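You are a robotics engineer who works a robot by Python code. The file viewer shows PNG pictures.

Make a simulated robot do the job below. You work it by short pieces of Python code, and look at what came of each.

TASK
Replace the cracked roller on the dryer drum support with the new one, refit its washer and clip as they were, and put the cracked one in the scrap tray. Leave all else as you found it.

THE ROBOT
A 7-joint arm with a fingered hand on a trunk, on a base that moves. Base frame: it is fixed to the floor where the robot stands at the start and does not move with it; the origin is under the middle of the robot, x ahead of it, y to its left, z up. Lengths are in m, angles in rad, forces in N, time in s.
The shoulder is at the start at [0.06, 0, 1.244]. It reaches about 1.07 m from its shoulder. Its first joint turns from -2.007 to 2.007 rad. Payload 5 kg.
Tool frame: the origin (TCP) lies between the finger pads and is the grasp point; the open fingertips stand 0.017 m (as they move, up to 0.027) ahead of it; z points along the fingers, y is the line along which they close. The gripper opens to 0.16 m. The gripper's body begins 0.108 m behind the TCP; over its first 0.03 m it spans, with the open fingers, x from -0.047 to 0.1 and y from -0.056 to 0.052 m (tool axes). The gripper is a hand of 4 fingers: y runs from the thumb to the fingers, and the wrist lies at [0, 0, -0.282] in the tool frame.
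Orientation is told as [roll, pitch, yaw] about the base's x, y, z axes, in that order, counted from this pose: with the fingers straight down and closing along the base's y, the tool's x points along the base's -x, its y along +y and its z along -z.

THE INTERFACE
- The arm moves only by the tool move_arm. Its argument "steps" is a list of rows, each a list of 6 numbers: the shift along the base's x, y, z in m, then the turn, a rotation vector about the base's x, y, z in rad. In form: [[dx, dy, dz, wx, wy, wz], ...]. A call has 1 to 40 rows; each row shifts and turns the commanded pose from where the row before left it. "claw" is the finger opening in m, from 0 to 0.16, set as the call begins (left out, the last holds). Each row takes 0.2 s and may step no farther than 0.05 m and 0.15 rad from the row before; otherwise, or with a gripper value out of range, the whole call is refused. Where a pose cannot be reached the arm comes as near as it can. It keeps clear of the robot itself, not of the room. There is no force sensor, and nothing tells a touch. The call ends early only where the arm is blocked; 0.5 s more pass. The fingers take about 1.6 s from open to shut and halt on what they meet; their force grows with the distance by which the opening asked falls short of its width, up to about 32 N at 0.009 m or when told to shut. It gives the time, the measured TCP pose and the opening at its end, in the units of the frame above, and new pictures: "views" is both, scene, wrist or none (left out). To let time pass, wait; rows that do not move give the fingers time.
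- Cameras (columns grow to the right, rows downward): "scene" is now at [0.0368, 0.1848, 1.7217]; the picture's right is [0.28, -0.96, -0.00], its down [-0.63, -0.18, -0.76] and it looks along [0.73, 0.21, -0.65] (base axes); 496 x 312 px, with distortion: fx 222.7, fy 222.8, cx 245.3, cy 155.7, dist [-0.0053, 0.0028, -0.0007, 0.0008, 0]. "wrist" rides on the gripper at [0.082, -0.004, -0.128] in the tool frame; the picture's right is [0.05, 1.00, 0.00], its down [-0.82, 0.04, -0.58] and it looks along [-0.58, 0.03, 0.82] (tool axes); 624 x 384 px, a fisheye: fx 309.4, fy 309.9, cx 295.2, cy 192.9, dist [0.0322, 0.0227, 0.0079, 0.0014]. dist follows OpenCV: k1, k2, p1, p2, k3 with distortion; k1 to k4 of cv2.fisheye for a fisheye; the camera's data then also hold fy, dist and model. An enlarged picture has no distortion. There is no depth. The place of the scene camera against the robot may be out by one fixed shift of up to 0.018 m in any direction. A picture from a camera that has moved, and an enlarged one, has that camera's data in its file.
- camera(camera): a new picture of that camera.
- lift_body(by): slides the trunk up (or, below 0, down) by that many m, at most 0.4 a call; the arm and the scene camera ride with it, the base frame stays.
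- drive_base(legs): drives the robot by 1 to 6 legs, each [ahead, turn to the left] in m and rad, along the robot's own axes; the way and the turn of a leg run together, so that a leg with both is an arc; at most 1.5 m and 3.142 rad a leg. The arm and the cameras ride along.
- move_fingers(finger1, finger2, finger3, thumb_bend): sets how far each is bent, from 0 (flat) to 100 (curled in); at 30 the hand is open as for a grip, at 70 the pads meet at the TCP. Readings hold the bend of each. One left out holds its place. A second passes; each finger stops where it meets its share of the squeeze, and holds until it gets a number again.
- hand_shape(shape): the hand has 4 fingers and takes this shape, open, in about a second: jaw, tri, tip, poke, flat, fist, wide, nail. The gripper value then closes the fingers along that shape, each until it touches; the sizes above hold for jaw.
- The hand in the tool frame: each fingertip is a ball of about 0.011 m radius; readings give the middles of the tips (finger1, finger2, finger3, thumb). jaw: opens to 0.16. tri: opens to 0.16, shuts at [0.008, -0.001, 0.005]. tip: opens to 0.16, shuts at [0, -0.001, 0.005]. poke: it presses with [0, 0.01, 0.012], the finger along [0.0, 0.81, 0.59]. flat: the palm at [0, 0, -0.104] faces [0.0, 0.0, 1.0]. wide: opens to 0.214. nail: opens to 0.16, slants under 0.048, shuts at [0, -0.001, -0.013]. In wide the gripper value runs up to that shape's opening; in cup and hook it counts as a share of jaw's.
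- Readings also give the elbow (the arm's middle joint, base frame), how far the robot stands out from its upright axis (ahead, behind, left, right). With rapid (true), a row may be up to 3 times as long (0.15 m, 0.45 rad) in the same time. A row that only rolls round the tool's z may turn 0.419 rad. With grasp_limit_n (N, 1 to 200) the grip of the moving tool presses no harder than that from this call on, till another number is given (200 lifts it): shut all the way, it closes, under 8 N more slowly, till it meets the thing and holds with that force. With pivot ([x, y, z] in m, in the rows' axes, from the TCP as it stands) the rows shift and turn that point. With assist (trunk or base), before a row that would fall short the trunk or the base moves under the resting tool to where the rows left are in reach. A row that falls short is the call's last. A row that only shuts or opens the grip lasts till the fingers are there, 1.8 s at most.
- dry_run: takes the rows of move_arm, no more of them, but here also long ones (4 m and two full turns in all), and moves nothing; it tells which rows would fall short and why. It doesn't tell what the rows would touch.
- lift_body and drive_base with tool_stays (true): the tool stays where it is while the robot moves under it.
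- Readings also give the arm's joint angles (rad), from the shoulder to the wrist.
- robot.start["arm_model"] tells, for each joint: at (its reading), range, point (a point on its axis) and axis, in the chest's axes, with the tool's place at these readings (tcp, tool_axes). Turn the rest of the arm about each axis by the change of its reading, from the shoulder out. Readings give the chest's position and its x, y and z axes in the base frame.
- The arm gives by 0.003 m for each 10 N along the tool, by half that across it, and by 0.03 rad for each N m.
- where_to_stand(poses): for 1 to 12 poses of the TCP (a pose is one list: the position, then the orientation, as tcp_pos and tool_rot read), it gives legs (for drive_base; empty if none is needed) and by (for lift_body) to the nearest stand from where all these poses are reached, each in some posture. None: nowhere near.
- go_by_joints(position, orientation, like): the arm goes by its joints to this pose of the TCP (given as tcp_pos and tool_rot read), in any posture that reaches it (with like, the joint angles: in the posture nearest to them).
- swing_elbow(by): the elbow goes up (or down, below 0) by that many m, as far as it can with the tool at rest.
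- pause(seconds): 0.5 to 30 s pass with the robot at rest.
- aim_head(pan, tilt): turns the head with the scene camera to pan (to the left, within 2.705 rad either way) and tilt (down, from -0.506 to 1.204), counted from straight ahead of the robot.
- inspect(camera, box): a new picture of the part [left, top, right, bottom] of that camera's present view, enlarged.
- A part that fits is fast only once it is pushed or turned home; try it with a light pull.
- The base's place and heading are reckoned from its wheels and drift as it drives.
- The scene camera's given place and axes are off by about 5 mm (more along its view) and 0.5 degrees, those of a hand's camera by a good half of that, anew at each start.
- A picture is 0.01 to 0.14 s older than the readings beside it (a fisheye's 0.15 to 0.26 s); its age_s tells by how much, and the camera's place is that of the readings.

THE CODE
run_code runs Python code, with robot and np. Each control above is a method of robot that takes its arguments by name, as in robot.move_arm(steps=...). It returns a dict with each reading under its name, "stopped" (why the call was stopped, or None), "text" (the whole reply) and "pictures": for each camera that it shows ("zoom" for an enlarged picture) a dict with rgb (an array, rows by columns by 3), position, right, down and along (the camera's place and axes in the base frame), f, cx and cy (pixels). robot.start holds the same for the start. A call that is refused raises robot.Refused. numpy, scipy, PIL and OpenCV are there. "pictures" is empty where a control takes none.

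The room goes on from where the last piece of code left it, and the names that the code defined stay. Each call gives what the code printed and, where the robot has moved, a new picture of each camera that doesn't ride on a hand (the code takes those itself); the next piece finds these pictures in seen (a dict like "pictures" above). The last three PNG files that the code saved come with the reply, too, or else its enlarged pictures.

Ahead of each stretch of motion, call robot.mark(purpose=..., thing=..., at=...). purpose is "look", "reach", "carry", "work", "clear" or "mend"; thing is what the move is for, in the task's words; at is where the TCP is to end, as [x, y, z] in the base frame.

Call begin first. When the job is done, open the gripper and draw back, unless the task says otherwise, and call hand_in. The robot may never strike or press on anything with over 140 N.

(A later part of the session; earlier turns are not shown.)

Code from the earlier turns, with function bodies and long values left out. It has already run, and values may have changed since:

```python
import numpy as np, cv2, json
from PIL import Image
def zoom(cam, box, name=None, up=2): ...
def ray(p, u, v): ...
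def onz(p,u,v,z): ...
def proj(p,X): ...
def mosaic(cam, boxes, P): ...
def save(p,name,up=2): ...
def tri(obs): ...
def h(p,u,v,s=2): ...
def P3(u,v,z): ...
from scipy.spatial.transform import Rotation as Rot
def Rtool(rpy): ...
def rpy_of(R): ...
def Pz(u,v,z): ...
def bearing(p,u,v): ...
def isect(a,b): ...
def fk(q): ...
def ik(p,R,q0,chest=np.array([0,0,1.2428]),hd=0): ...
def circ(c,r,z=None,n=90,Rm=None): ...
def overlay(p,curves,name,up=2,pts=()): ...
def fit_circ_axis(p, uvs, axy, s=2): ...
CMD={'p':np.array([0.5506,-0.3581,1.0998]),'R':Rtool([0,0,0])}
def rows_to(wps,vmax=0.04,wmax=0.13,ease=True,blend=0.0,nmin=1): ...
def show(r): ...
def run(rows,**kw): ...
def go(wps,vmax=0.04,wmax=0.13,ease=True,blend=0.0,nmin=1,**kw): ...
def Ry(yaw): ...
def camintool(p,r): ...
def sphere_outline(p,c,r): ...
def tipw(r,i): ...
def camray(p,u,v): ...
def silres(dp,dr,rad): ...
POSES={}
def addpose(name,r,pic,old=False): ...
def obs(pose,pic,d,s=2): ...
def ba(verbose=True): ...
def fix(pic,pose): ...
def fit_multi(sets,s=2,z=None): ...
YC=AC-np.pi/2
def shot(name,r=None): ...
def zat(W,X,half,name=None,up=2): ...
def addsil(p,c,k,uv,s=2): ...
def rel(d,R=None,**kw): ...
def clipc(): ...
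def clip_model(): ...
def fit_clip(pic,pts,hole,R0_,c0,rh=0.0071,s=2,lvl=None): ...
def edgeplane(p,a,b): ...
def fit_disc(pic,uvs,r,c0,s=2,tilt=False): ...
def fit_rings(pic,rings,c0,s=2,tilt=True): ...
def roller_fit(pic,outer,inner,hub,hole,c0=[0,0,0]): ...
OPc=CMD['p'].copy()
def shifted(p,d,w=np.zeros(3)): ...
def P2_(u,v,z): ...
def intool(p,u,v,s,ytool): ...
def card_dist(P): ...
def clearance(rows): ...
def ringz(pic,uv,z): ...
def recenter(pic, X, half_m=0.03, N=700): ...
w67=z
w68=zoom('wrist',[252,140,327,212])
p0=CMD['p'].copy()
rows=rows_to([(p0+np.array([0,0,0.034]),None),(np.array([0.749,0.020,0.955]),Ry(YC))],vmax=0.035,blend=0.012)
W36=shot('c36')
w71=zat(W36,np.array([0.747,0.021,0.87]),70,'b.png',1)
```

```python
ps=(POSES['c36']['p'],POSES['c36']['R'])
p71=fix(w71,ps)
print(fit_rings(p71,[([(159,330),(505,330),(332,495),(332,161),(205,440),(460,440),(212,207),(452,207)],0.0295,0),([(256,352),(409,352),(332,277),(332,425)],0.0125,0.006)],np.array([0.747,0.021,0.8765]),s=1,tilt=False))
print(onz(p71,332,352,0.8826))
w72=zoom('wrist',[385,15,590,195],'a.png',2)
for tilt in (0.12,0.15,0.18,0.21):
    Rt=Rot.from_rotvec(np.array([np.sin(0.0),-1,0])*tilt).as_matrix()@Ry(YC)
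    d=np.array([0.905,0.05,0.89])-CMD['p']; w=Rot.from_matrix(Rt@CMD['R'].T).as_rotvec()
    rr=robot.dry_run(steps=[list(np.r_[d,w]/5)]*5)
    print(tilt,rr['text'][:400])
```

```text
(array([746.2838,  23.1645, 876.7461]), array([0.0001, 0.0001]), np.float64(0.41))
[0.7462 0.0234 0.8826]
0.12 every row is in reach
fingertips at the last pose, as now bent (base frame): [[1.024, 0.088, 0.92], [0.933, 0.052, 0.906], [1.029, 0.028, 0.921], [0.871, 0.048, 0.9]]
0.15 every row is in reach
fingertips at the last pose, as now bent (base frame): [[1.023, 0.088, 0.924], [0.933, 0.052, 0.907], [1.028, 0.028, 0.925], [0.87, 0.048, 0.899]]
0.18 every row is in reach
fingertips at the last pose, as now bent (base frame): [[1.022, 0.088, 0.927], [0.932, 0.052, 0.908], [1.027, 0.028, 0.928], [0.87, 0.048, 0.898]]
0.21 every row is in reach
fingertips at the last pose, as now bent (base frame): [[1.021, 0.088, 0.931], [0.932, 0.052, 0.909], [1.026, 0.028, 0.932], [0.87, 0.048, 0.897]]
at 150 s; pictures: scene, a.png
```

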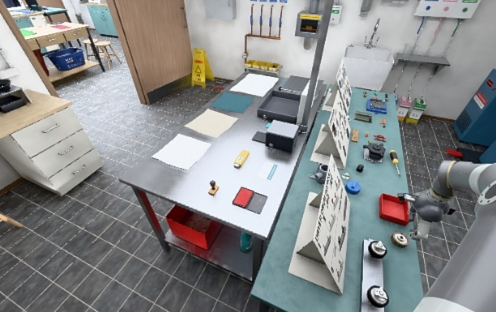

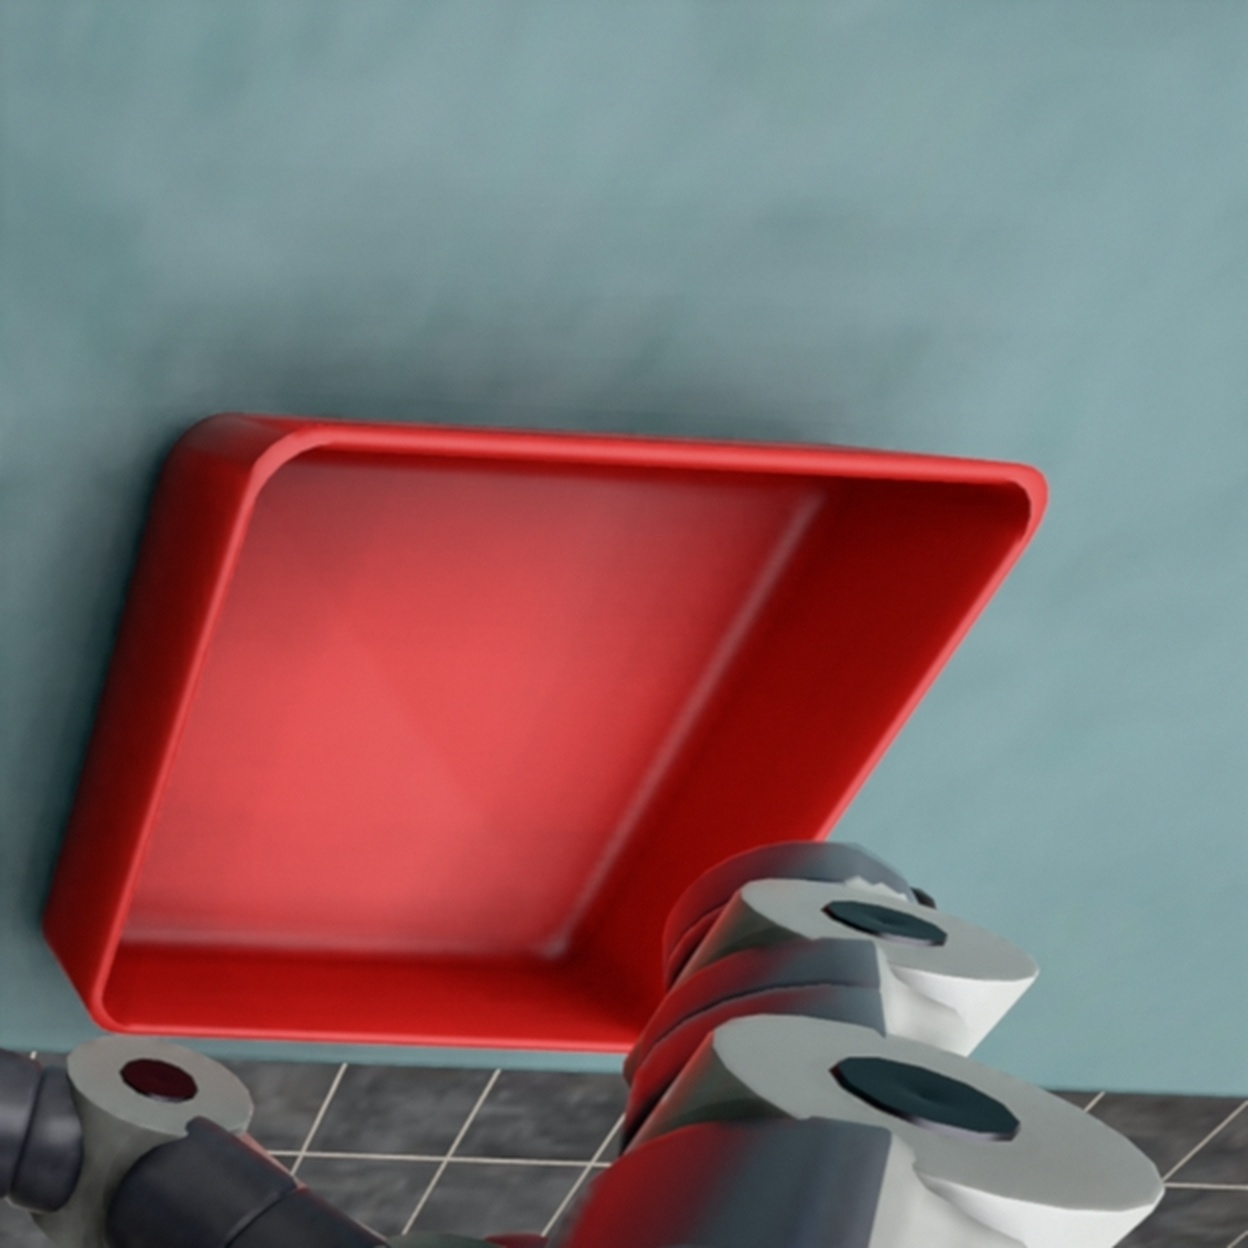

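```python
p72=fix(w72,ps)
Rz=Rot.from_euler('z',3.9,degrees=True).as_matrix()
def T(u,v,z): 
    P=onz(*h(p72,u,v,2),z); return np.round(Rz.T@(P-np.array([0.9,0.05,0])),4)
for zr in (0.885,0.888):
    print(zr)
    print(' near inner',T(232,560,zr),T(180,740,zr),T(122,940,zr))
    print(' far inner',T(1000,578,zr),T(900,712,zr),T(825,818,zr))
    print(' left inner',T(400,450,zr),T(950,480,zr))
    print(' right inner',T(200,1026,zr),T(600,1043,zr))
print('near wall base outer',T(150,510,0.8495),T(60,860,0.8495))
print('left base outer',T(235,413,0.8495))
print('floor far',T(800,540,0.853),T(590,920,0.853),'floor right',T(200,947,0.853),T(500,960,0.853))
for tilt in (0.0,0.04,0.07,0.09,0.105):
    Rt=Rot.from_rotvec(np.array([0,-1,0])*tilt).as_matrix()@Ry(YC)
    d=np.array([0.903,0.052,0.885])-CMD['p']; w=Rot.from_matrix(Rt@CMD['R'].T).as_rotvec()
    rr=robot.dry_run(steps=[list(np.r_[d,w]/5)]*5)
    print(tilt,rr['text'][:330])
```

```text
0.885
 near inner [-0.0632  0.0362  0.885 ] [-0.0626  0.0064  0.885 ] [-0.0618 -0.034   0.885 ]
 far inner [0.0664 0.0395 0.885 ] [0.0649 0.0174 0.885 ] [ 0.0643 -0.0024  0.885 ]
 left inner [-0.0421  0.0529  0.885 ] [0.0477 0.053  0.885 ]
 right inner [-0.0394 -0.0534  0.885 ] [ 0.0485 -0.0536  0.885 ]
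0.888
 near inner [-0.0647  0.0365  0.888 ] [-0.064   0.0072  0.888 ] [-0.0632 -0.0326  0.888 ]
 far inner [0.0631 0.0398 0.888 ] [0.0615 0.0181 0.888 ] [ 0.061  -0.0014  0.888 ]
 left inner [-0.0438  0.0531  0.888 ] [0.0446 0.0531 0.888 ]
 right inner [-0.0411 -0.0517  0.888 ] [ 0.0454 -0.0519  0.888 ]
near wall base outer [-0.0651  0.0393  0.8495] [-0.0647 -0.0318  0.8495]
left base outer [-0.0543  0.0556  0.8495]
floor far [0.0592 0.0405 0.853 ] [ 0.0612 -0.0393  0.853 ] floor right [-0.0275 -0.0505  0.853 ] [ 0.0453 -0.0506  0.853 ]
0.0 would fall short: row 5 (row 5: the arm is stretched; short by 0.038 m and 0.0 rad; no clear posture reaches the last pose from here; it does with the base 0.1 m ahead and 0.0 to the left; it does with the tool turned by [0.035, -0.524, 0.0] rad about the base axes; with assist the robot looks for a place from which the rows are
0.04 would fall short: row 5 (row 5: the arm is stretched; short by 0.026 m and 0.0 rad; no clear posture reaches the last pose from here; it does with the base 0.1 m ahead and 0.0 to the left; it does with the tool turned by [0.035, -0.524, 0.0] rad about the base axes; with assist the robot looks for a place from which the rows are
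0.07 would fall short: row 5 (row 5: the arm is stretched; short by 0.019 m and 0.0 rad; no clear posture reaches the last pose from here; it does with the base 0.1 m ahead and 0.0 to the left; it does with the tool turned by [0.017, -0.262, 0.0] rad about the base axes; with assist the robot looks for a place from which the rows are
0.09 would fall short: row 5 (row 5: the arm is stretched; short by 0.011 m and 0.0 rad; no clear posture reaches the last pose from here; it does with the base 0.1 m ahead and 0.0 to the left; it does with the tool turned by [0.017, -0.262, 0.0] rad about the base axes; with assist the robot looks for a place from which the rows are
0.105 would fall short: row 5 (row 5: the arm is stretched; short by 0.006 m and 0.0 rad; another posture of the arm reaches the last pose; with assist the robot looks for a place from which the rows are in reach)
fingertips at the last pose, as now bent (base frame): [[1.022, 0.09, 0.913], [0.932, 0.054, 0.901], [1.028, 0.03, 0.914],
at 150 s; pictures: scene
```

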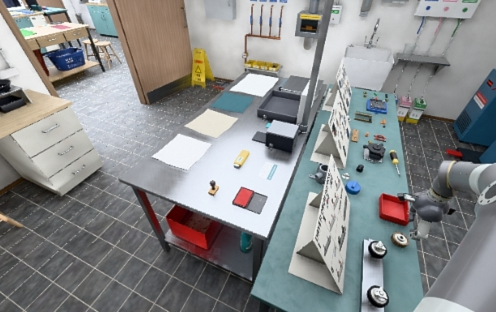

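```python
robot.mark(purpose='reach',thing='cracked roller',at=[0.7477,0.022,0.8765])
r=robot.hand_shape(shape='jaw'); show(r)
tgt=np.array([0.7477,0.022,0.8765]); d=tgt-CMD['p']
fr=np.array([0.04,0.08,0.11,0.14,0.17,0.18,0.15,0.09,0.04]); fr/=fr.sum()
rows=[list(d*f)+[0,0,0] for f in fr]
print(np.round(CMD['p'][2]+np.cumsum([x[2] for x in rows]),3))
r=run(rows,claw=0.080,grasp_limit_n=200)
W37=shot('c37')
Image.fromarray(W37['rgb']).resize((1248,768),Image.LANCZOS).save('c.png')
```

```text
t 151.2 tcp [0.7494, 0.022, 0.9555] rot [0.0, -0.001, -1.502] w 0.1589 stopped None | cmd [0.749 0.02  0.955] [ 0.      0.     -1.5027]
   tips [[0.0302, 0.0911, 0.007], [0.0003, 0.086, 0.0069], [-0.0308, 0.0914, 0.006], [-0.0002, -0.0889, 0.0059]] q [0.583, 0.934, 0.211, 1.302, -0.506, 1.086, -0.492] elbow [0.4148, 0.0764, 1.4459]
[0.952 0.946 0.937 0.926 0.913 0.898 0.887 0.88  0.876]
t 153.5 tcp [0.7485, 0.0215, 0.8772] rot [0.0, -0.001, -1.502] w 0.0781 stopped None | cmd [0.7477 0.022  0.8765] [ 0.      0.     -1.5027]
   tips [[0.0301, 0.0503, 0.0056], [-0.0008, 0.0499, 0.0059], [-0.0301, 0.0503, 0.0056], [0.0001, -0.0519, 0.0037]] q [0.586, 1.061, 0.216, 1.285, -0.513, 0.958, -0.428] elbow [0.4384, 0.0658, 1.3988]
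c37 reading [0.7485 0.0215 0.8772] [-0.    -0.001 -1.502] from cam [0.7489 0.0204 0.8783] [ 0.001 -0.001 -1.503]
at 154 s; pictures: scene, c.png
```

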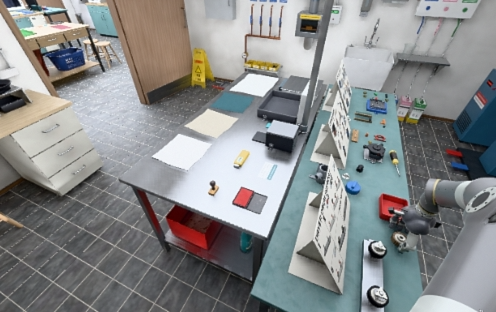

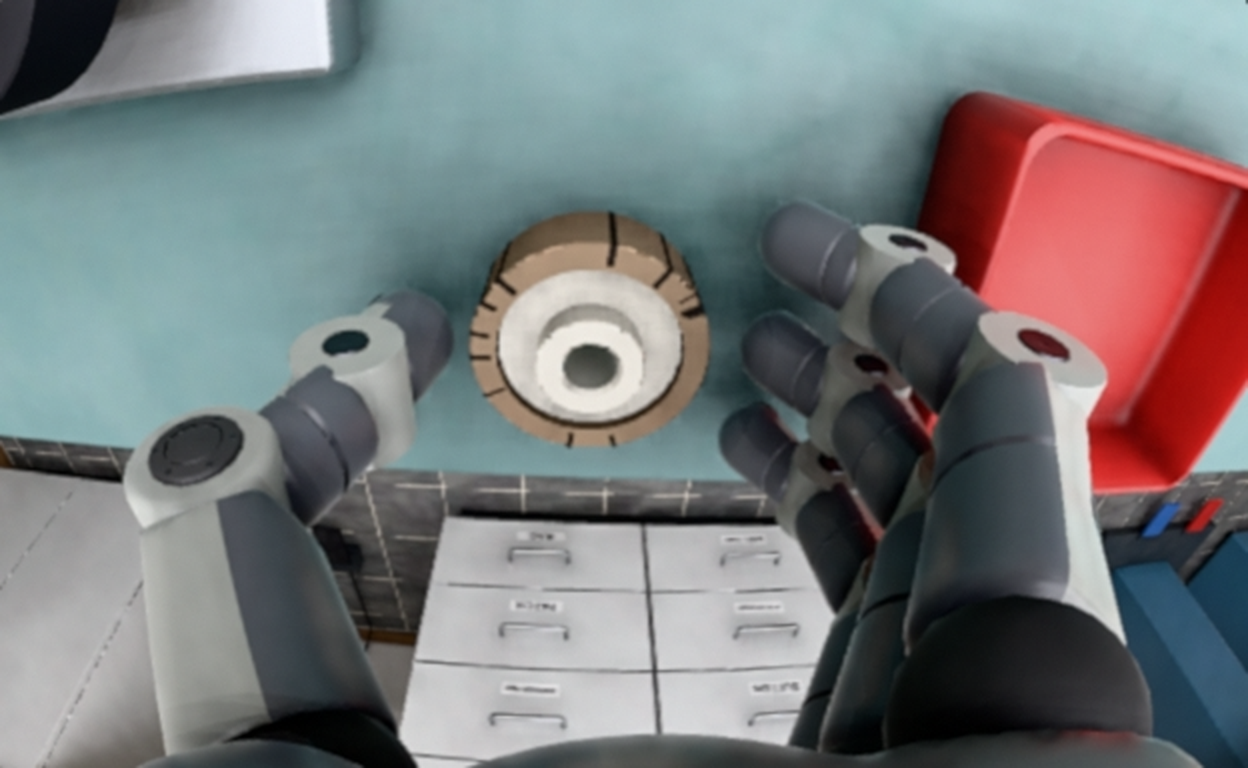

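```python
r=run([[0]*6]*4,claw=0.0,grasp_limit_n=15)
W38=shot('c38')
Image.fromarray(W38['rgb']).resize((1248,768),Image.LANCZOS).save('c.png')
```

```text
t 155.8 tcp [0.7488, 0.0215, 0.877] rot [0.001, -0.001, -1.502] w 0.0464 stopped None | cmd [0.7477 0.022  0.8765] [ 0.      0.     -1.5027]
   tips [[0.0302, 0.0212, 0.0072], [0.0003, 0.038, 0.0067], [-0.03, 0.0215, 0.0073], [0.0001, -0.0435, 0.0041]] q [0.586, 1.061, 0.216, 1.285, -0.513, 0.958, -0.428] elbow [0.4384, 0.0658, 1.3988]
c38 reading [0.7488 0.0215 0.877 ] [ 0.001 -0.001 -1.502] from cam [0.7492 0.0204 0.878 ] [ 0.0014 -0.0011 -1.5029]
at 156 s; pictures: scene, c.png
```

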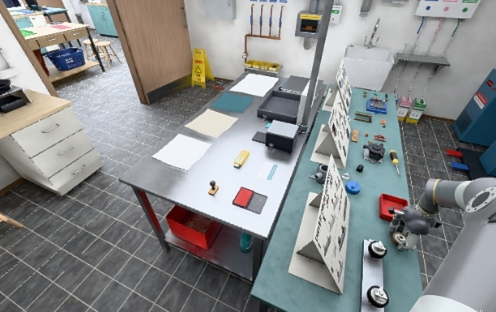

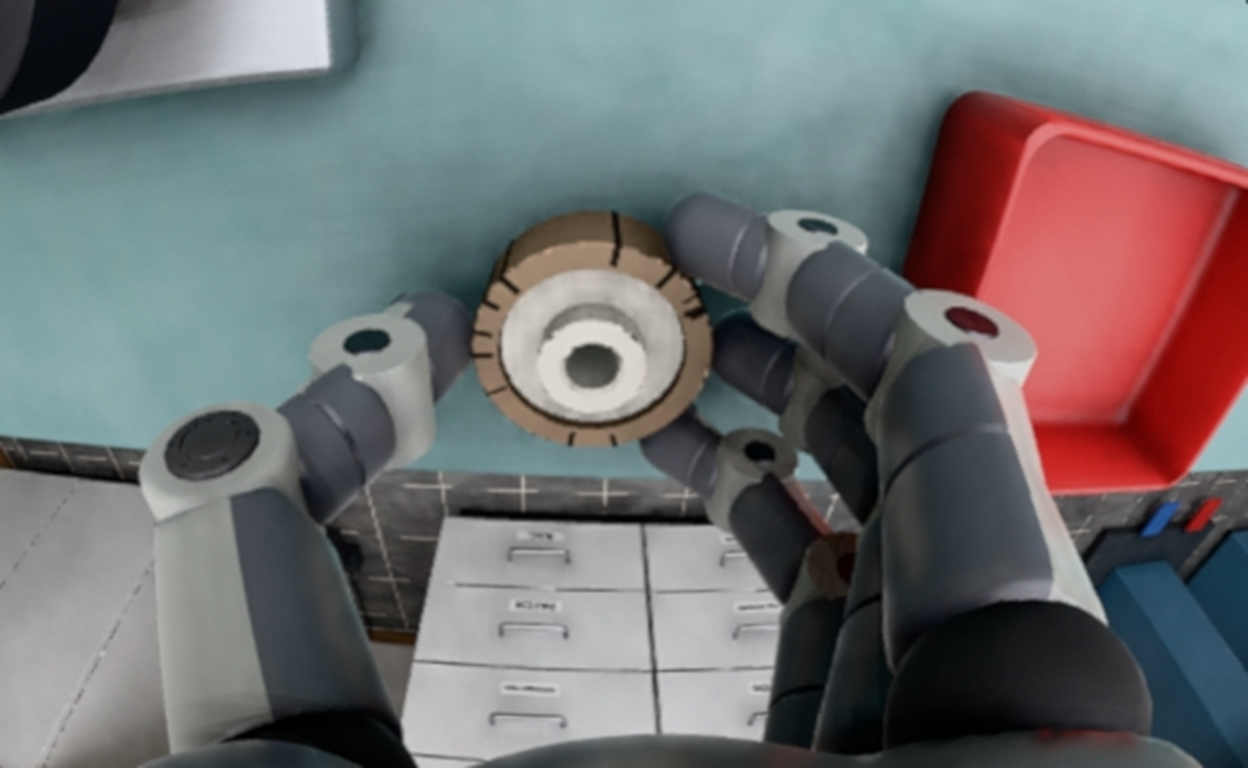

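```python
def toolpts(W,uvs,xs):
    q=fix(W,(np.zeros(3),np.eye(3))); out=[]
    for (u,v),x in zip(uvs,xs):
        d=ray(q,u/2,v/2); o=q['position']; t=(x-o[0])/d[0]; out.append(o+t*d)
    return np.round(np.array(out),4)
print('thumb DIP centre, outer edge, PIP, PIP outer'); 
for x in (0.011,0.013,0.015): print(x,toolpts(W38,[(366,342),(310,355),(427,345),(212,445),(141,475)],[x]*5).tolist())
print('f1 DIP, outer, PIP, outer')
for x in (0.041,0.043,0.045): print(x,toolpts(W38,[(818,227),(867,240),(972,320),(1036,345)],[x]*4).tolist())
print('f1 DIP at 0.078 opening',toolpts(W37,[(907,241),(955,262),(1044,343),(1106,375)],[0.043]*4).tolist())
print('thumb at 0.078',toolpts(W37,[(345,342),(290,357),(196,448),(125,485)],[0.013]*4).tolist())
print('f2 DIP at .078',toolpts(W37,[(872,364)],[0.013]).tolist(),'f3',toolpts(W38,[(759,452)],[-0.017]).tolist())
w73=zoom('wrist',[130,90,330,280],'a.png',2)
```

```text
thumb DIP centre, outer edge, PIP, PIP outer
0.011 [[0.011, -0.0519, -0.0152], [0.011, -0.0632, -0.0212], [0.011, -0.0377, -0.0157], [0.011, -0.0715, -0.0523], [0.011, -0.0821, -0.0618]]
0.013 [[0.013, -0.0506, -0.0185], [0.013, -0.0615, -0.0243], [0.013, -0.0368, -0.0189], [0.013, -0.0696, -0.0545], [0.013, -0.0799, -0.0637]]
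0.015 [[0.015, -0.0492, -0.0217], [0.015, -0.0599, -0.0274], [0.015, -0.0359, -0.0222], [0.015, -0.0677, -0.0567], [0.015, -0.0777, -0.0656]]
f1 DIP, outer, PIP, outer
0.041 [[0.041, 0.0431, -0.0117], [0.041, 0.0524, -0.0165], [0.041, 0.0588, -0.0488], [0.041, 0.0681, -0.0555]]
0.043 [[0.043, 0.0407, -0.0176], [0.043, 0.0495, -0.0222], [0.043, 0.0555, -0.0528], [0.043, 0.0643, -0.0592]]
0.045 [[0.045, 0.0382, -0.0236], [0.045, 0.0465, -0.0278], [0.045, 0.0523, -0.0569], [0.045, 0.0606, -0.0629]]
f1 DIP at 0.078 opening [[0.043, 0.0596, -0.0199], [0.043, 0.0663, -0.0284], [0.043, 0.0667, -0.0583], [0.043, 0.0737, -0.0666]]
thumb at 0.078 [[0.013, -0.0554, -0.0187], [0.013, -0.0659, -0.0253], [0.013, -0.0725, -0.0556], [0.013, -0.0817, -0.0665]]
f2 DIP at .078 [[0.013, 0.0609, -0.0188]] f3 [[-0.017, 0.0411, -0.0145]]
at 156 s; pictures: a.png
```

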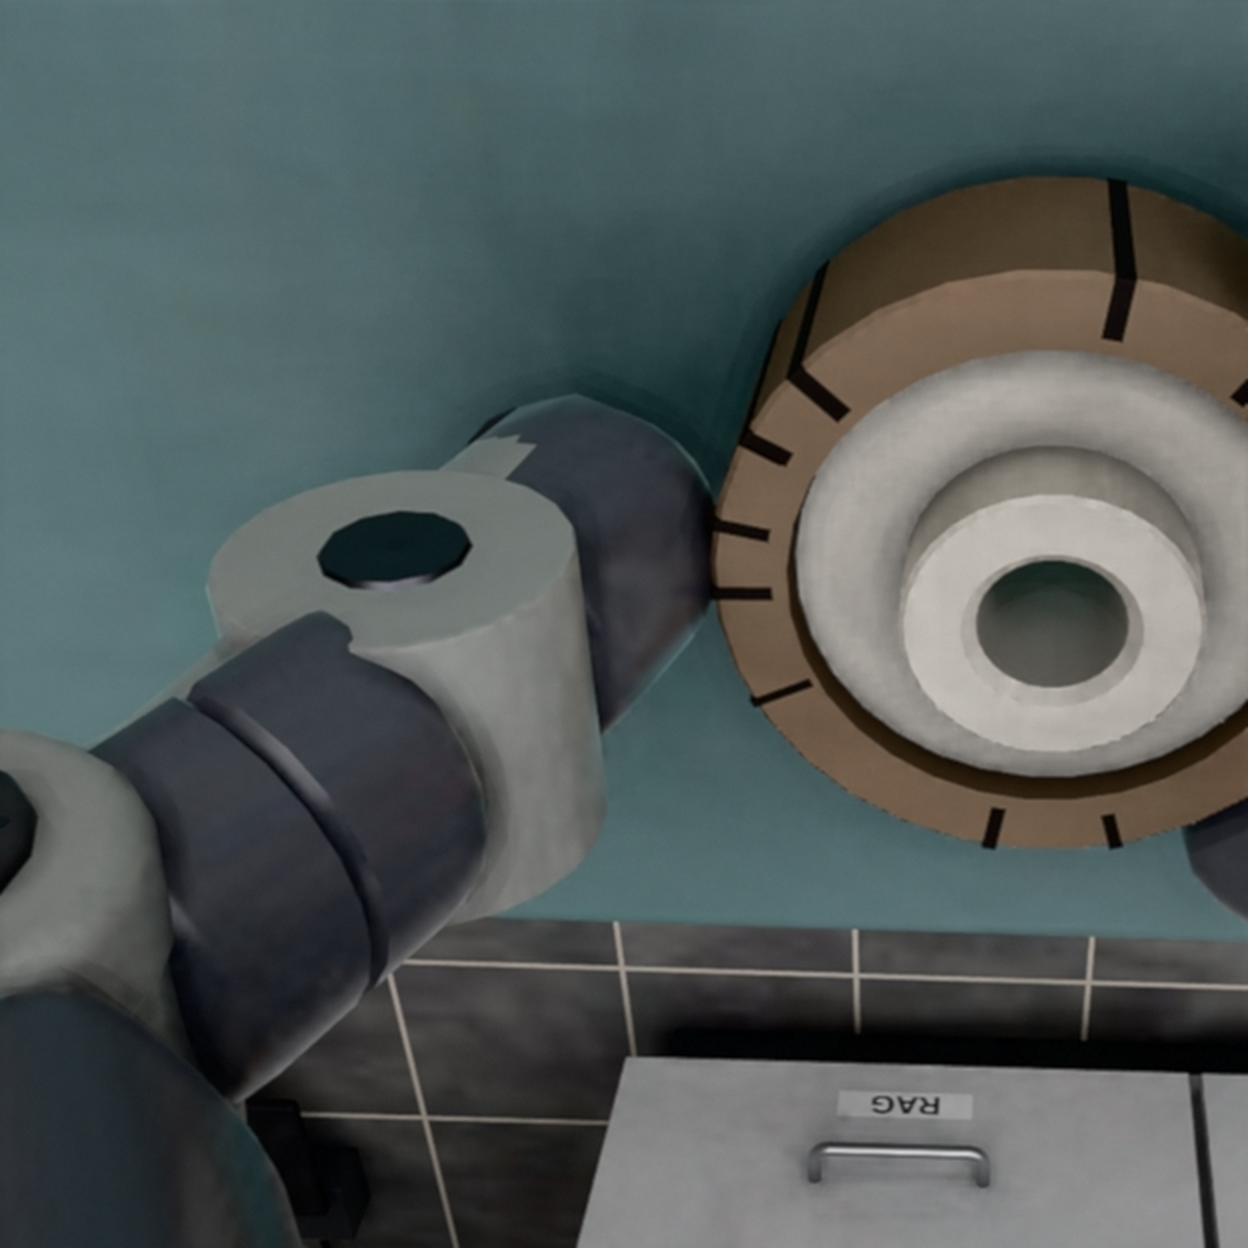

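```python
ax=Rz@np.array([0,-1.,0]); RT=Rot.from_rotvec(ax*0.17).as_matrix()@Ry(YC)
TP=np.array([0.9,0.05,0])+Rz@np.array([0.0058,0,0]); TP[2]=0.8828
robot.mark(purpose='carry',thing='cracked roller to the scrap tray',at=list(TP))
p0=CMD['p'].copy()
rows=rows_to([(p0+np.array([0,0,0.058]),None),(TP+np.array([0,0,0.052]),RT),(TP+np.array([0,0,0.022]),RT)],vmax=0.03,blend=0.02)
P=np.cumsum(np.array(rows),0); print(np.round(np.c_[P[:,:3]+p0,P[:,4]],4))
print(robot.dry_run(steps=rows+[[0,0,-0.023,0,0,0]])['text'])
```

```text
[[ 0.7477  0.022   0.8888  0.    ]
 [ 0.7477  0.022   0.912   0.    ]
 [ 0.7599  0.0242  0.9336 -0.0131]
 [ 0.7866  0.029   0.9346 -0.0418]
 [ 0.8135  0.0338  0.9346 -0.0706]
 [ 0.8403  0.0386  0.9347 -0.0994]
 [ 0.8672  0.0435  0.9347 -0.1282]
 [ 0.8939  0.0483  0.934  -0.1569]
 [ 0.9058  0.0504  0.9171 -0.1696]
 [ 0.9058  0.0504  0.9048 -0.1696]]
every row is in reach
fingertips at the last pose, as now bent (base frame): [[0.927, 0.082, 0.879], [0.944, 0.053, 0.882], [0.93, 0.022, 0.879], [0.863, 0.047, 0.871]]
at 156 s; pictures: scene
```

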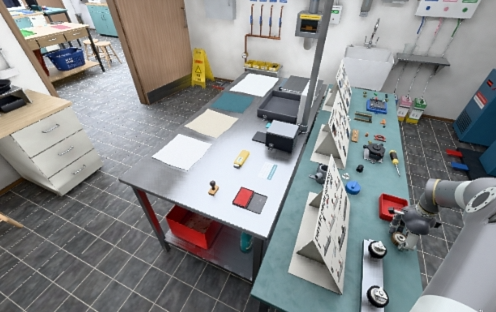

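```python
r=run(rows+[[0]*6])
W39=shot('c39')
Image.fromarray(W39['rgb']).resize((1248,768),Image.LANCZOS).save('c.png')
w74=zoom('wrist',[140,20,460,330],'a.png',2)
```

```text
t 158.3 tcp [0.9058, 0.052, 0.9048] rot [0.171, -0.001, -1.505] w 0.0431 stopped None | cmd [0.9058 0.0504 0.9048] [ 0.17    0.     -1.5027]
   tips [[0.0301, 0.021, 0.007], [-0.0001, 0.0367, 0.0061], [-0.0302, 0.0197, 0.006], [-0.0001, -0.0413, 0.0041]] q [0.445, 1.368, 0.215, 0.572, -0.525, 1.23, -0.552] elbow [0.4805, 0.1054, 1.2836]
c39 reading [0.9058 0.052  0.9048] [ 0.171 -0.001 -1.505] from cam [0.9055 0.0508 0.9048] [ 0.1689  0.0009 -1.5041]
at 158 s; pictures: scene, c.png, a.png
```

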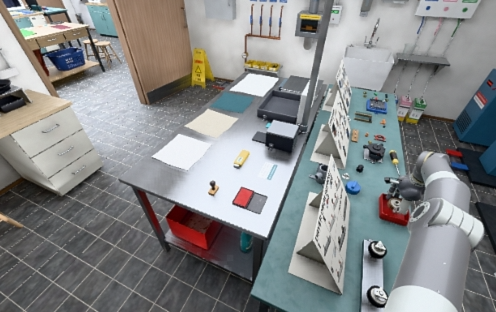

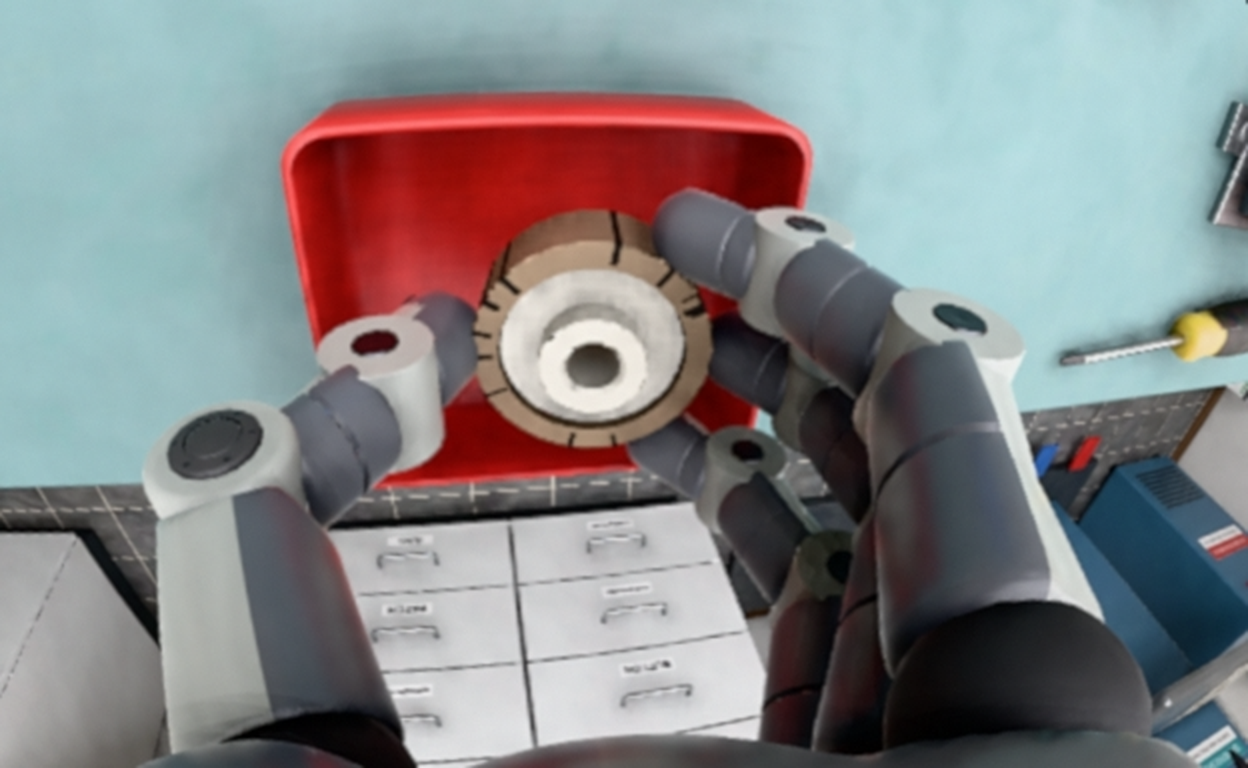

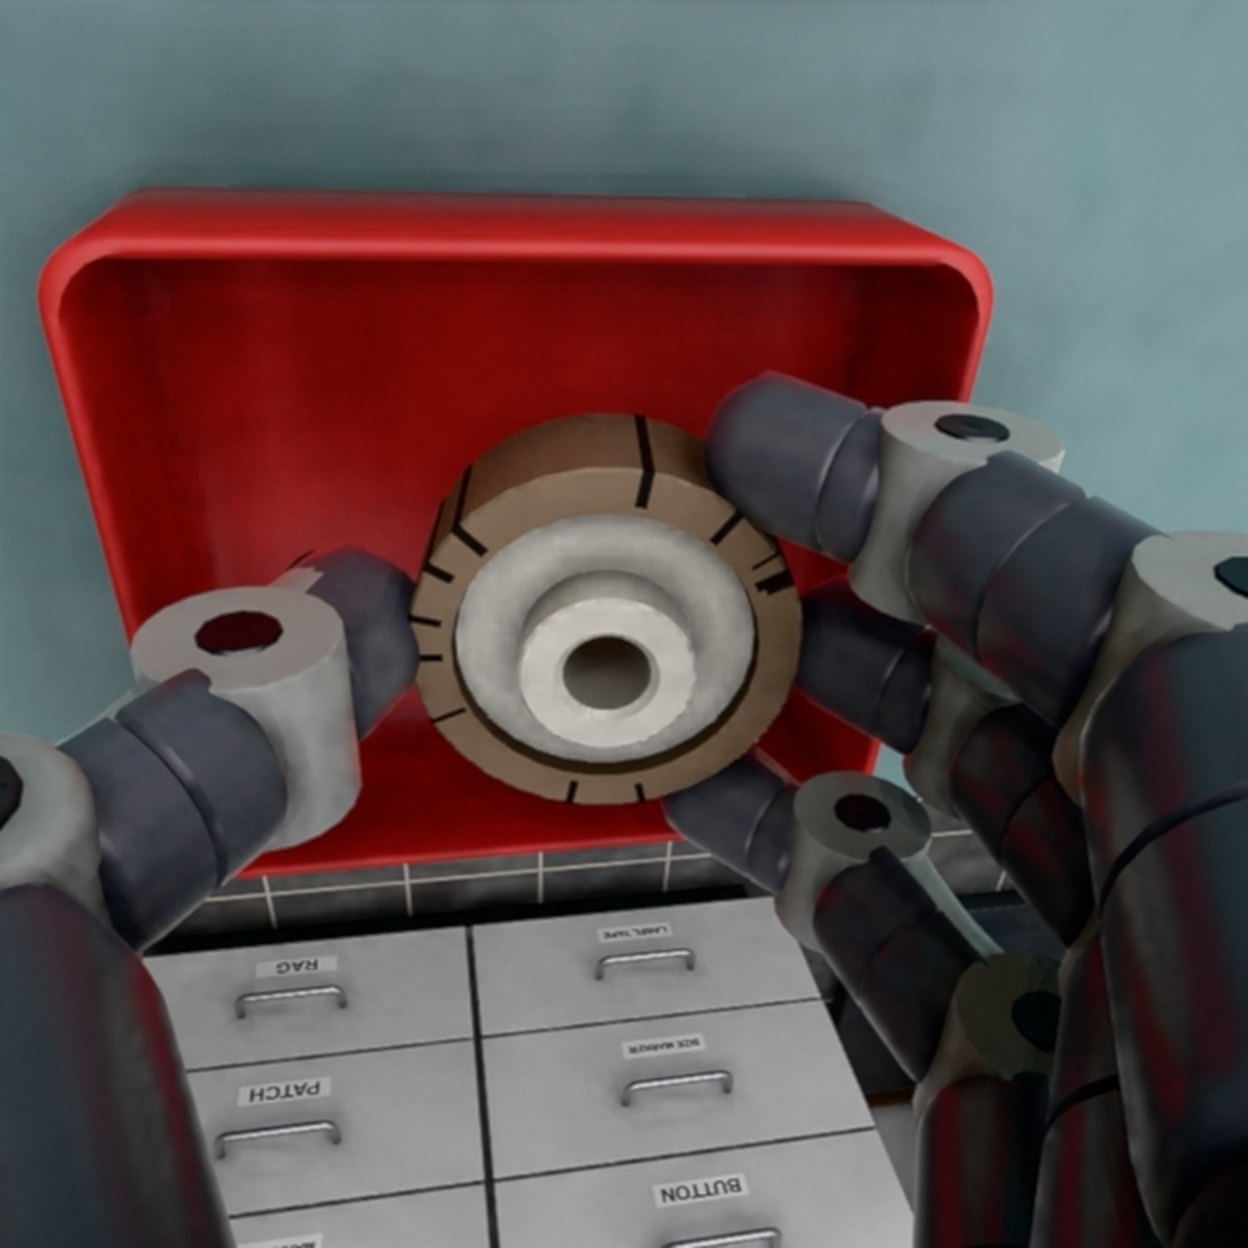

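```python
p74=fix(w74,(POSES['c39']['p'],POSES['c39']['R']))
def T2(u,v,z,p=None):
    P=onz(*h(p or p74,u,v,2),z); return np.round(Rz.T@(P-np.array([0.9,0.05,0])),4)
for zr in (0.883,0.885,0.887):
    print(zr,'near',T2(64,350,zr),T2(128,600,zr),'far',T2(974,340,zr),T2(870,750,zr),'left',T2(200,258,zr),T2(850,264,zr),'right',T2(300,862,zr),T2(640,836,zr))
print('base outer left',T2(200,188,0.8495),T2(800,201,0.8495))
print('TCP',Rz.T@(POSES['c39']['p']-np.array([0.9,0.05,0])))
```

```text
0.883 near [-0.0673  0.0402  0.883 ] [-0.0674  0.0021  0.883 ] far [0.0644 0.0415 0.883 ] [ 0.0642 -0.0387  0.883 ] left [-0.0479  0.052   0.883 ] [0.042  0.0522 0.883 ] right [-0.0486 -0.0562  0.883 ] [ 0.0183 -0.0568  0.883 ]
0.885 near [-0.0667  0.0408  0.885 ] [-0.0667  0.0031  0.885 ] far [0.0633 0.042  0.885 ] [ 0.063 -0.037  0.885] left [-0.0476  0.0524  0.885 ] [0.0411 0.0526 0.885 ] right [-0.0482 -0.0543  0.885 ] [ 0.0177 -0.0549  0.885 ]
0.887 near [-0.0661  0.0414  0.887 ] [-0.0661  0.0042  0.887 ] far [0.0621 0.0426 0.887 ] [ 0.0619 -0.0354  0.887 ] left [-0.0472  0.0528  0.887 ] [0.0402 0.053  0.887 ] right [-0.0478 -0.0524  0.887 ] [ 0.0172 -0.0531  0.887 ]
base outer left [-0.0522  0.0554  0.8495] [0.0453 0.0555 0.8495]
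TCP [0.0057 0.001  0.9048]
at 158 s; pictures: none, as the robot has not moved
```

```python
tgt=np.array([0.9,0.05,0])+Rz@np.array([0.0038,-0.0005,0]); tgt[2]=0.8830
d=tgt-CMD['p']
rows=[list(d*f)+[0,0,0] for f in (0.3,0.35,0.23,0.12)]
r=run(rows+[[0]*6])
W40=shot('c40')
w75=zoom('wrist',[110,10,480,330],'a.png',2)
```

```text
t 159.4 tcp [0.9043, 0.0504, 0.8843] rot [0.171, -0.001, -1.505] w 0.0431 stopped None | cmd [0.9038 0.0498 0.883 ] [ 0.17    0.     -1.5027]
   tips [[0.0301, 0.021, 0.007], [-0.0001, 0.0367, 0.0061], [-0.0302, 0.0197, 0.006], [-0.0001, -0.0413, 0.0041]] q [0.449, 1.396, 0.215, 0.571, -0.518, 1.197, -0.541] elbow [0.4813, 0.1038, 1.2763]
c40 reading [0.9043 0.0504 0.8843] [ 0.171 -0.001 -1.505] from cam [0.9024 0.0483 0.8831] [ 0.1701  0.0004 -1.5036]
at 159 s; pictures: scene, a.png
```

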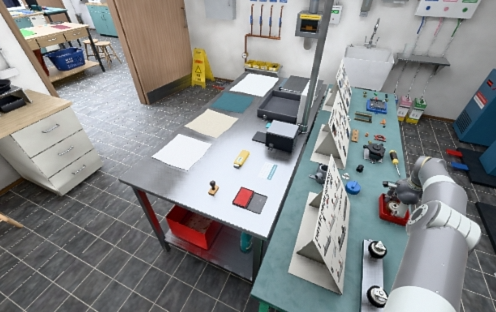

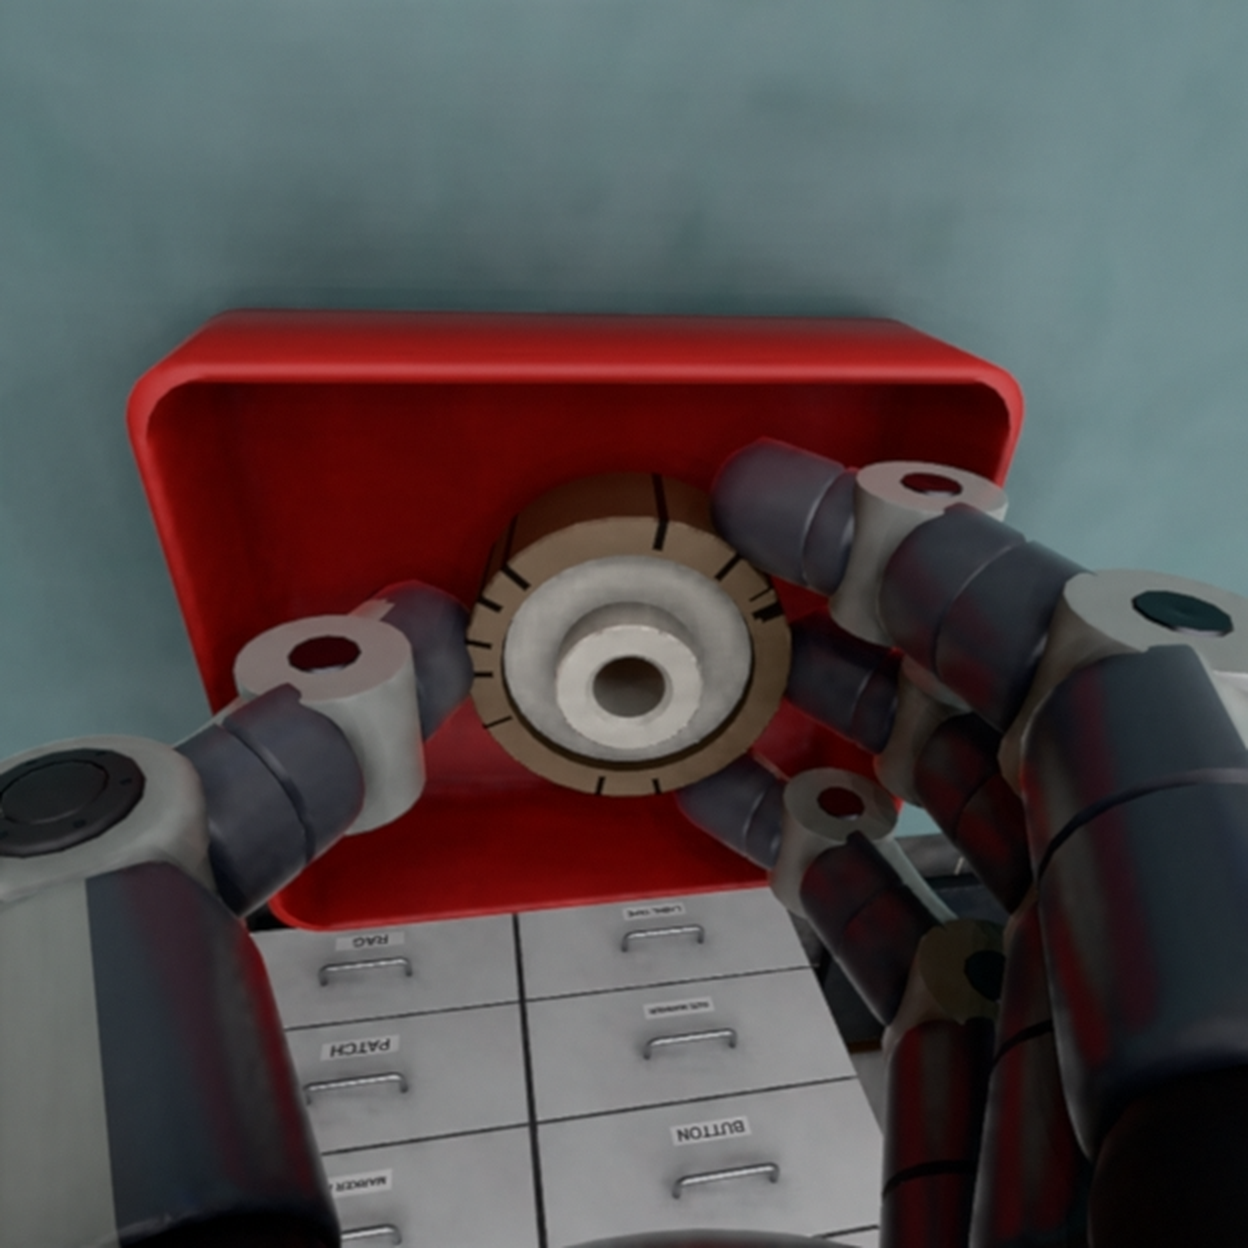

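```python
robot.mark(purpose='clear',thing='cracked roller in the scrap tray',at=[0.80,0.03,1.05])
r=run([[0]*6]*2,claw=0.068)
W41=shot('c41')
w76=zoom('wrist',[110,10,480,330],'a.png',2)
```

```text
t 161.3 tcp [0.9051, 0.0496, 0.8898] rot [0.171, -0.003, -1.505] w 0.0697 stopped None | cmd [0.9038 0.0498 0.883 ] [ 0.17    0.     -1.5027]
   tips [[0.0296, 0.0426, 0.0068], [0.0001, 0.0439, 0.0059], [-0.0308, 0.0438, 0.0076], [0.0001, -0.0497, 0.0041]] q [0.447, 1.393, 0.213, 0.567, -0.52, 1.208, -0.545] elbow [0.4811, 0.105, 1.2731]
c41 reading [0.9051 0.0496 0.8898] [ 0.171 -0.003 -1.505] from cam [0.9048 0.0491 0.8891] [ 0.1699  0.0001 -1.5044]
at 161 s; pictures: scene, a.png
```

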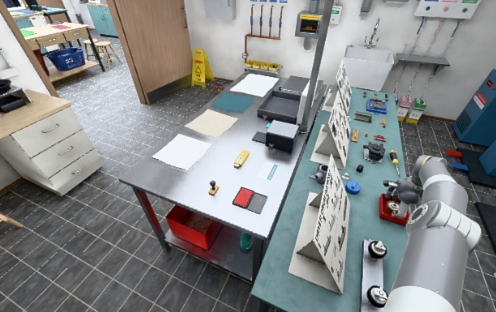

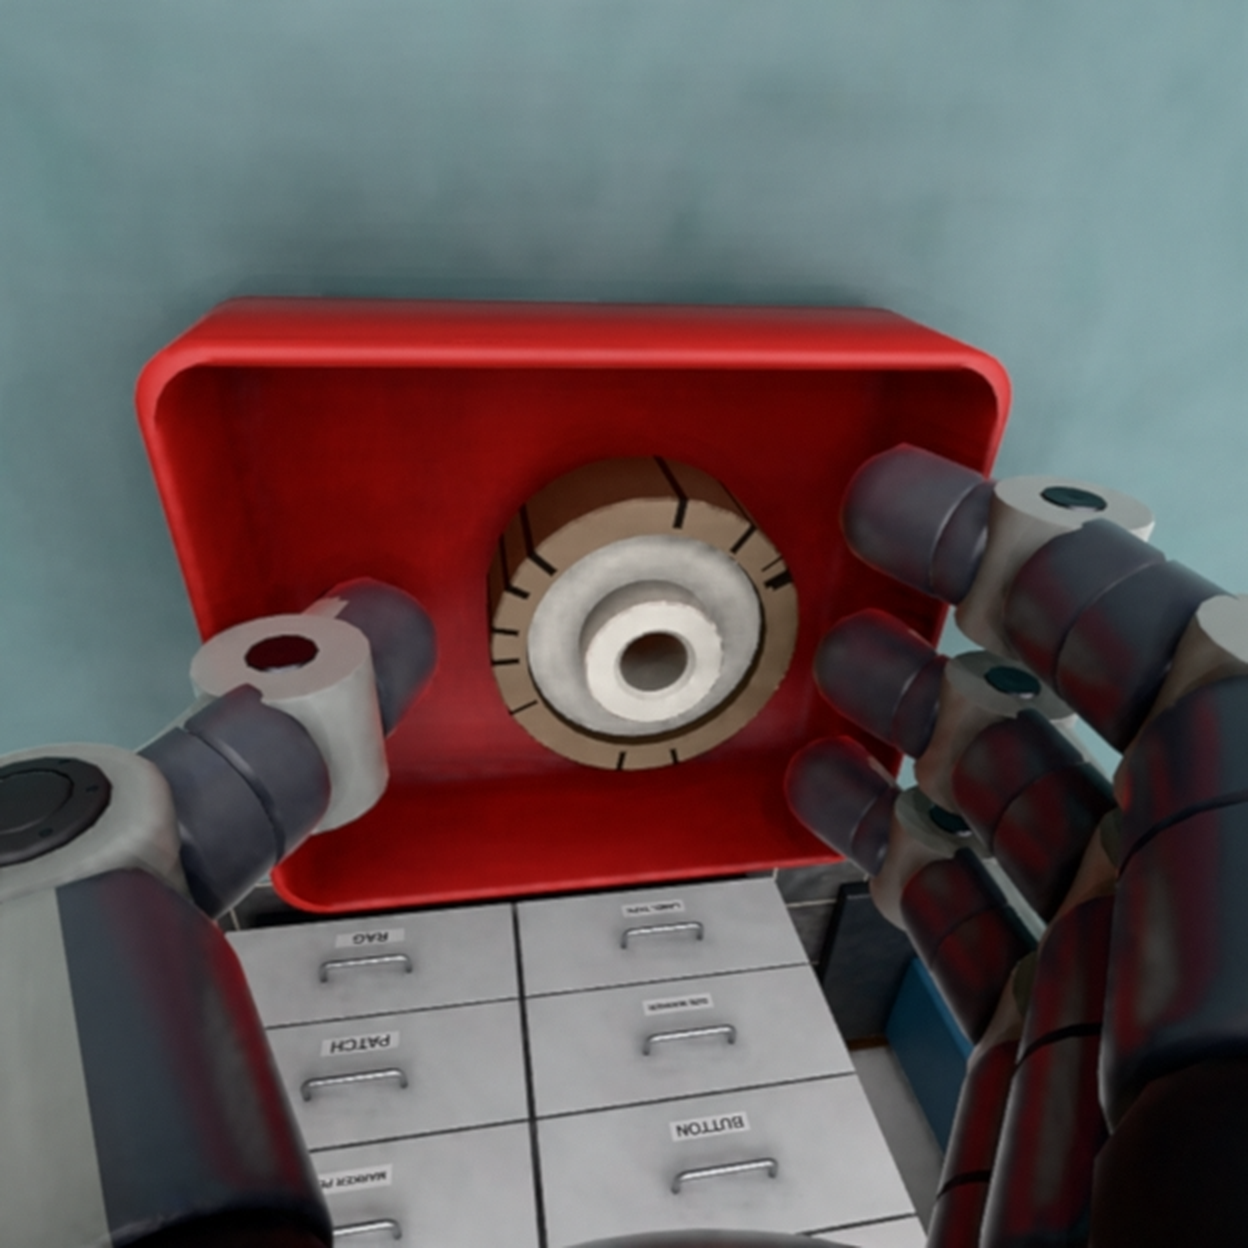

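```python
end=np.array([0.68,0.085,1.08])
robot.mark(purpose='clear',thing='scrap tray',at=list(end))
p0=CMD['p'].copy()
rows=rows_to([(p0+np.array([0,0,0.075]),RT),(end,Ry(YC))],vmax=0.04,blend=0.02)
P=np.cumsum(np.array(rows),0); print(np.round(np.c_[P[:,:3]+p0,P[:,4]],4)); print(clearance(rows))
r=run(rows)
W42=shot('c42')
Image.fromarray(W42['rgb']).resize((1248,768),Image.LANCZOS).save('c.png')
w77=zat(W42,np.array([0.6268,0.1127,0.925]),48,'a.png',1)
w78=zat(W42,np.array([0.9,0.05,0.87]),70,'b.png',1)
```

```text
[[0.9038 0.0498 0.9002 0.    ]
 [0.9038 0.0498 0.9327 0.    ]
 [0.8893 0.052  0.9658 0.011 ]
 [0.8561 0.0573 0.984  0.0361]
 [0.8229 0.0625 1.0021 0.0613]
 [0.7897 0.0677 1.0202 0.0865]
 [0.7564 0.073  1.0383 0.1117]
 [0.7232 0.0782 1.0565 0.1369]
 [0.695  0.0826 1.0718 0.1583]
 [0.68   0.085  1.08   0.1696]]
[np.float64(0.134), np.float64(0.135), np.float64(0.143), np.float64(0.152), np.float64(0.155), np.float64(0.158), np.float64(0.161), np.float64(0.164), np.float64(0.167), np.float64(0.17)]
t 164.0 tcp [0.6812, 0.0832, 1.0823] rot [0.007, 0.003, -1.503] w 0.0673 stopped None | cmd [0.68  0.085 1.08 ] [ 0.      0.     -1.5027]
   tips [[0.0298, 0.043, 0.0056], [0.0001, 0.0435, 0.0069], [-0.0299, 0.0436, 0.0064], [-0.0007, -0.0467, 0.0031]] q [0.583, 0.572, 0.269, 1.607, -0.482, 1.147, -0.447] elbow [0.332, 0.1133, 1.5459]
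c42 reading [0.6812 0.0832 1.0823] [ 0.007  0.003 -1.503] from cam [0.6807 0.0837 1.0802] [ 0.0045  0.0047 -1.5041]
at 164 s; pictures: scene, c.png, a.png, b.png
```

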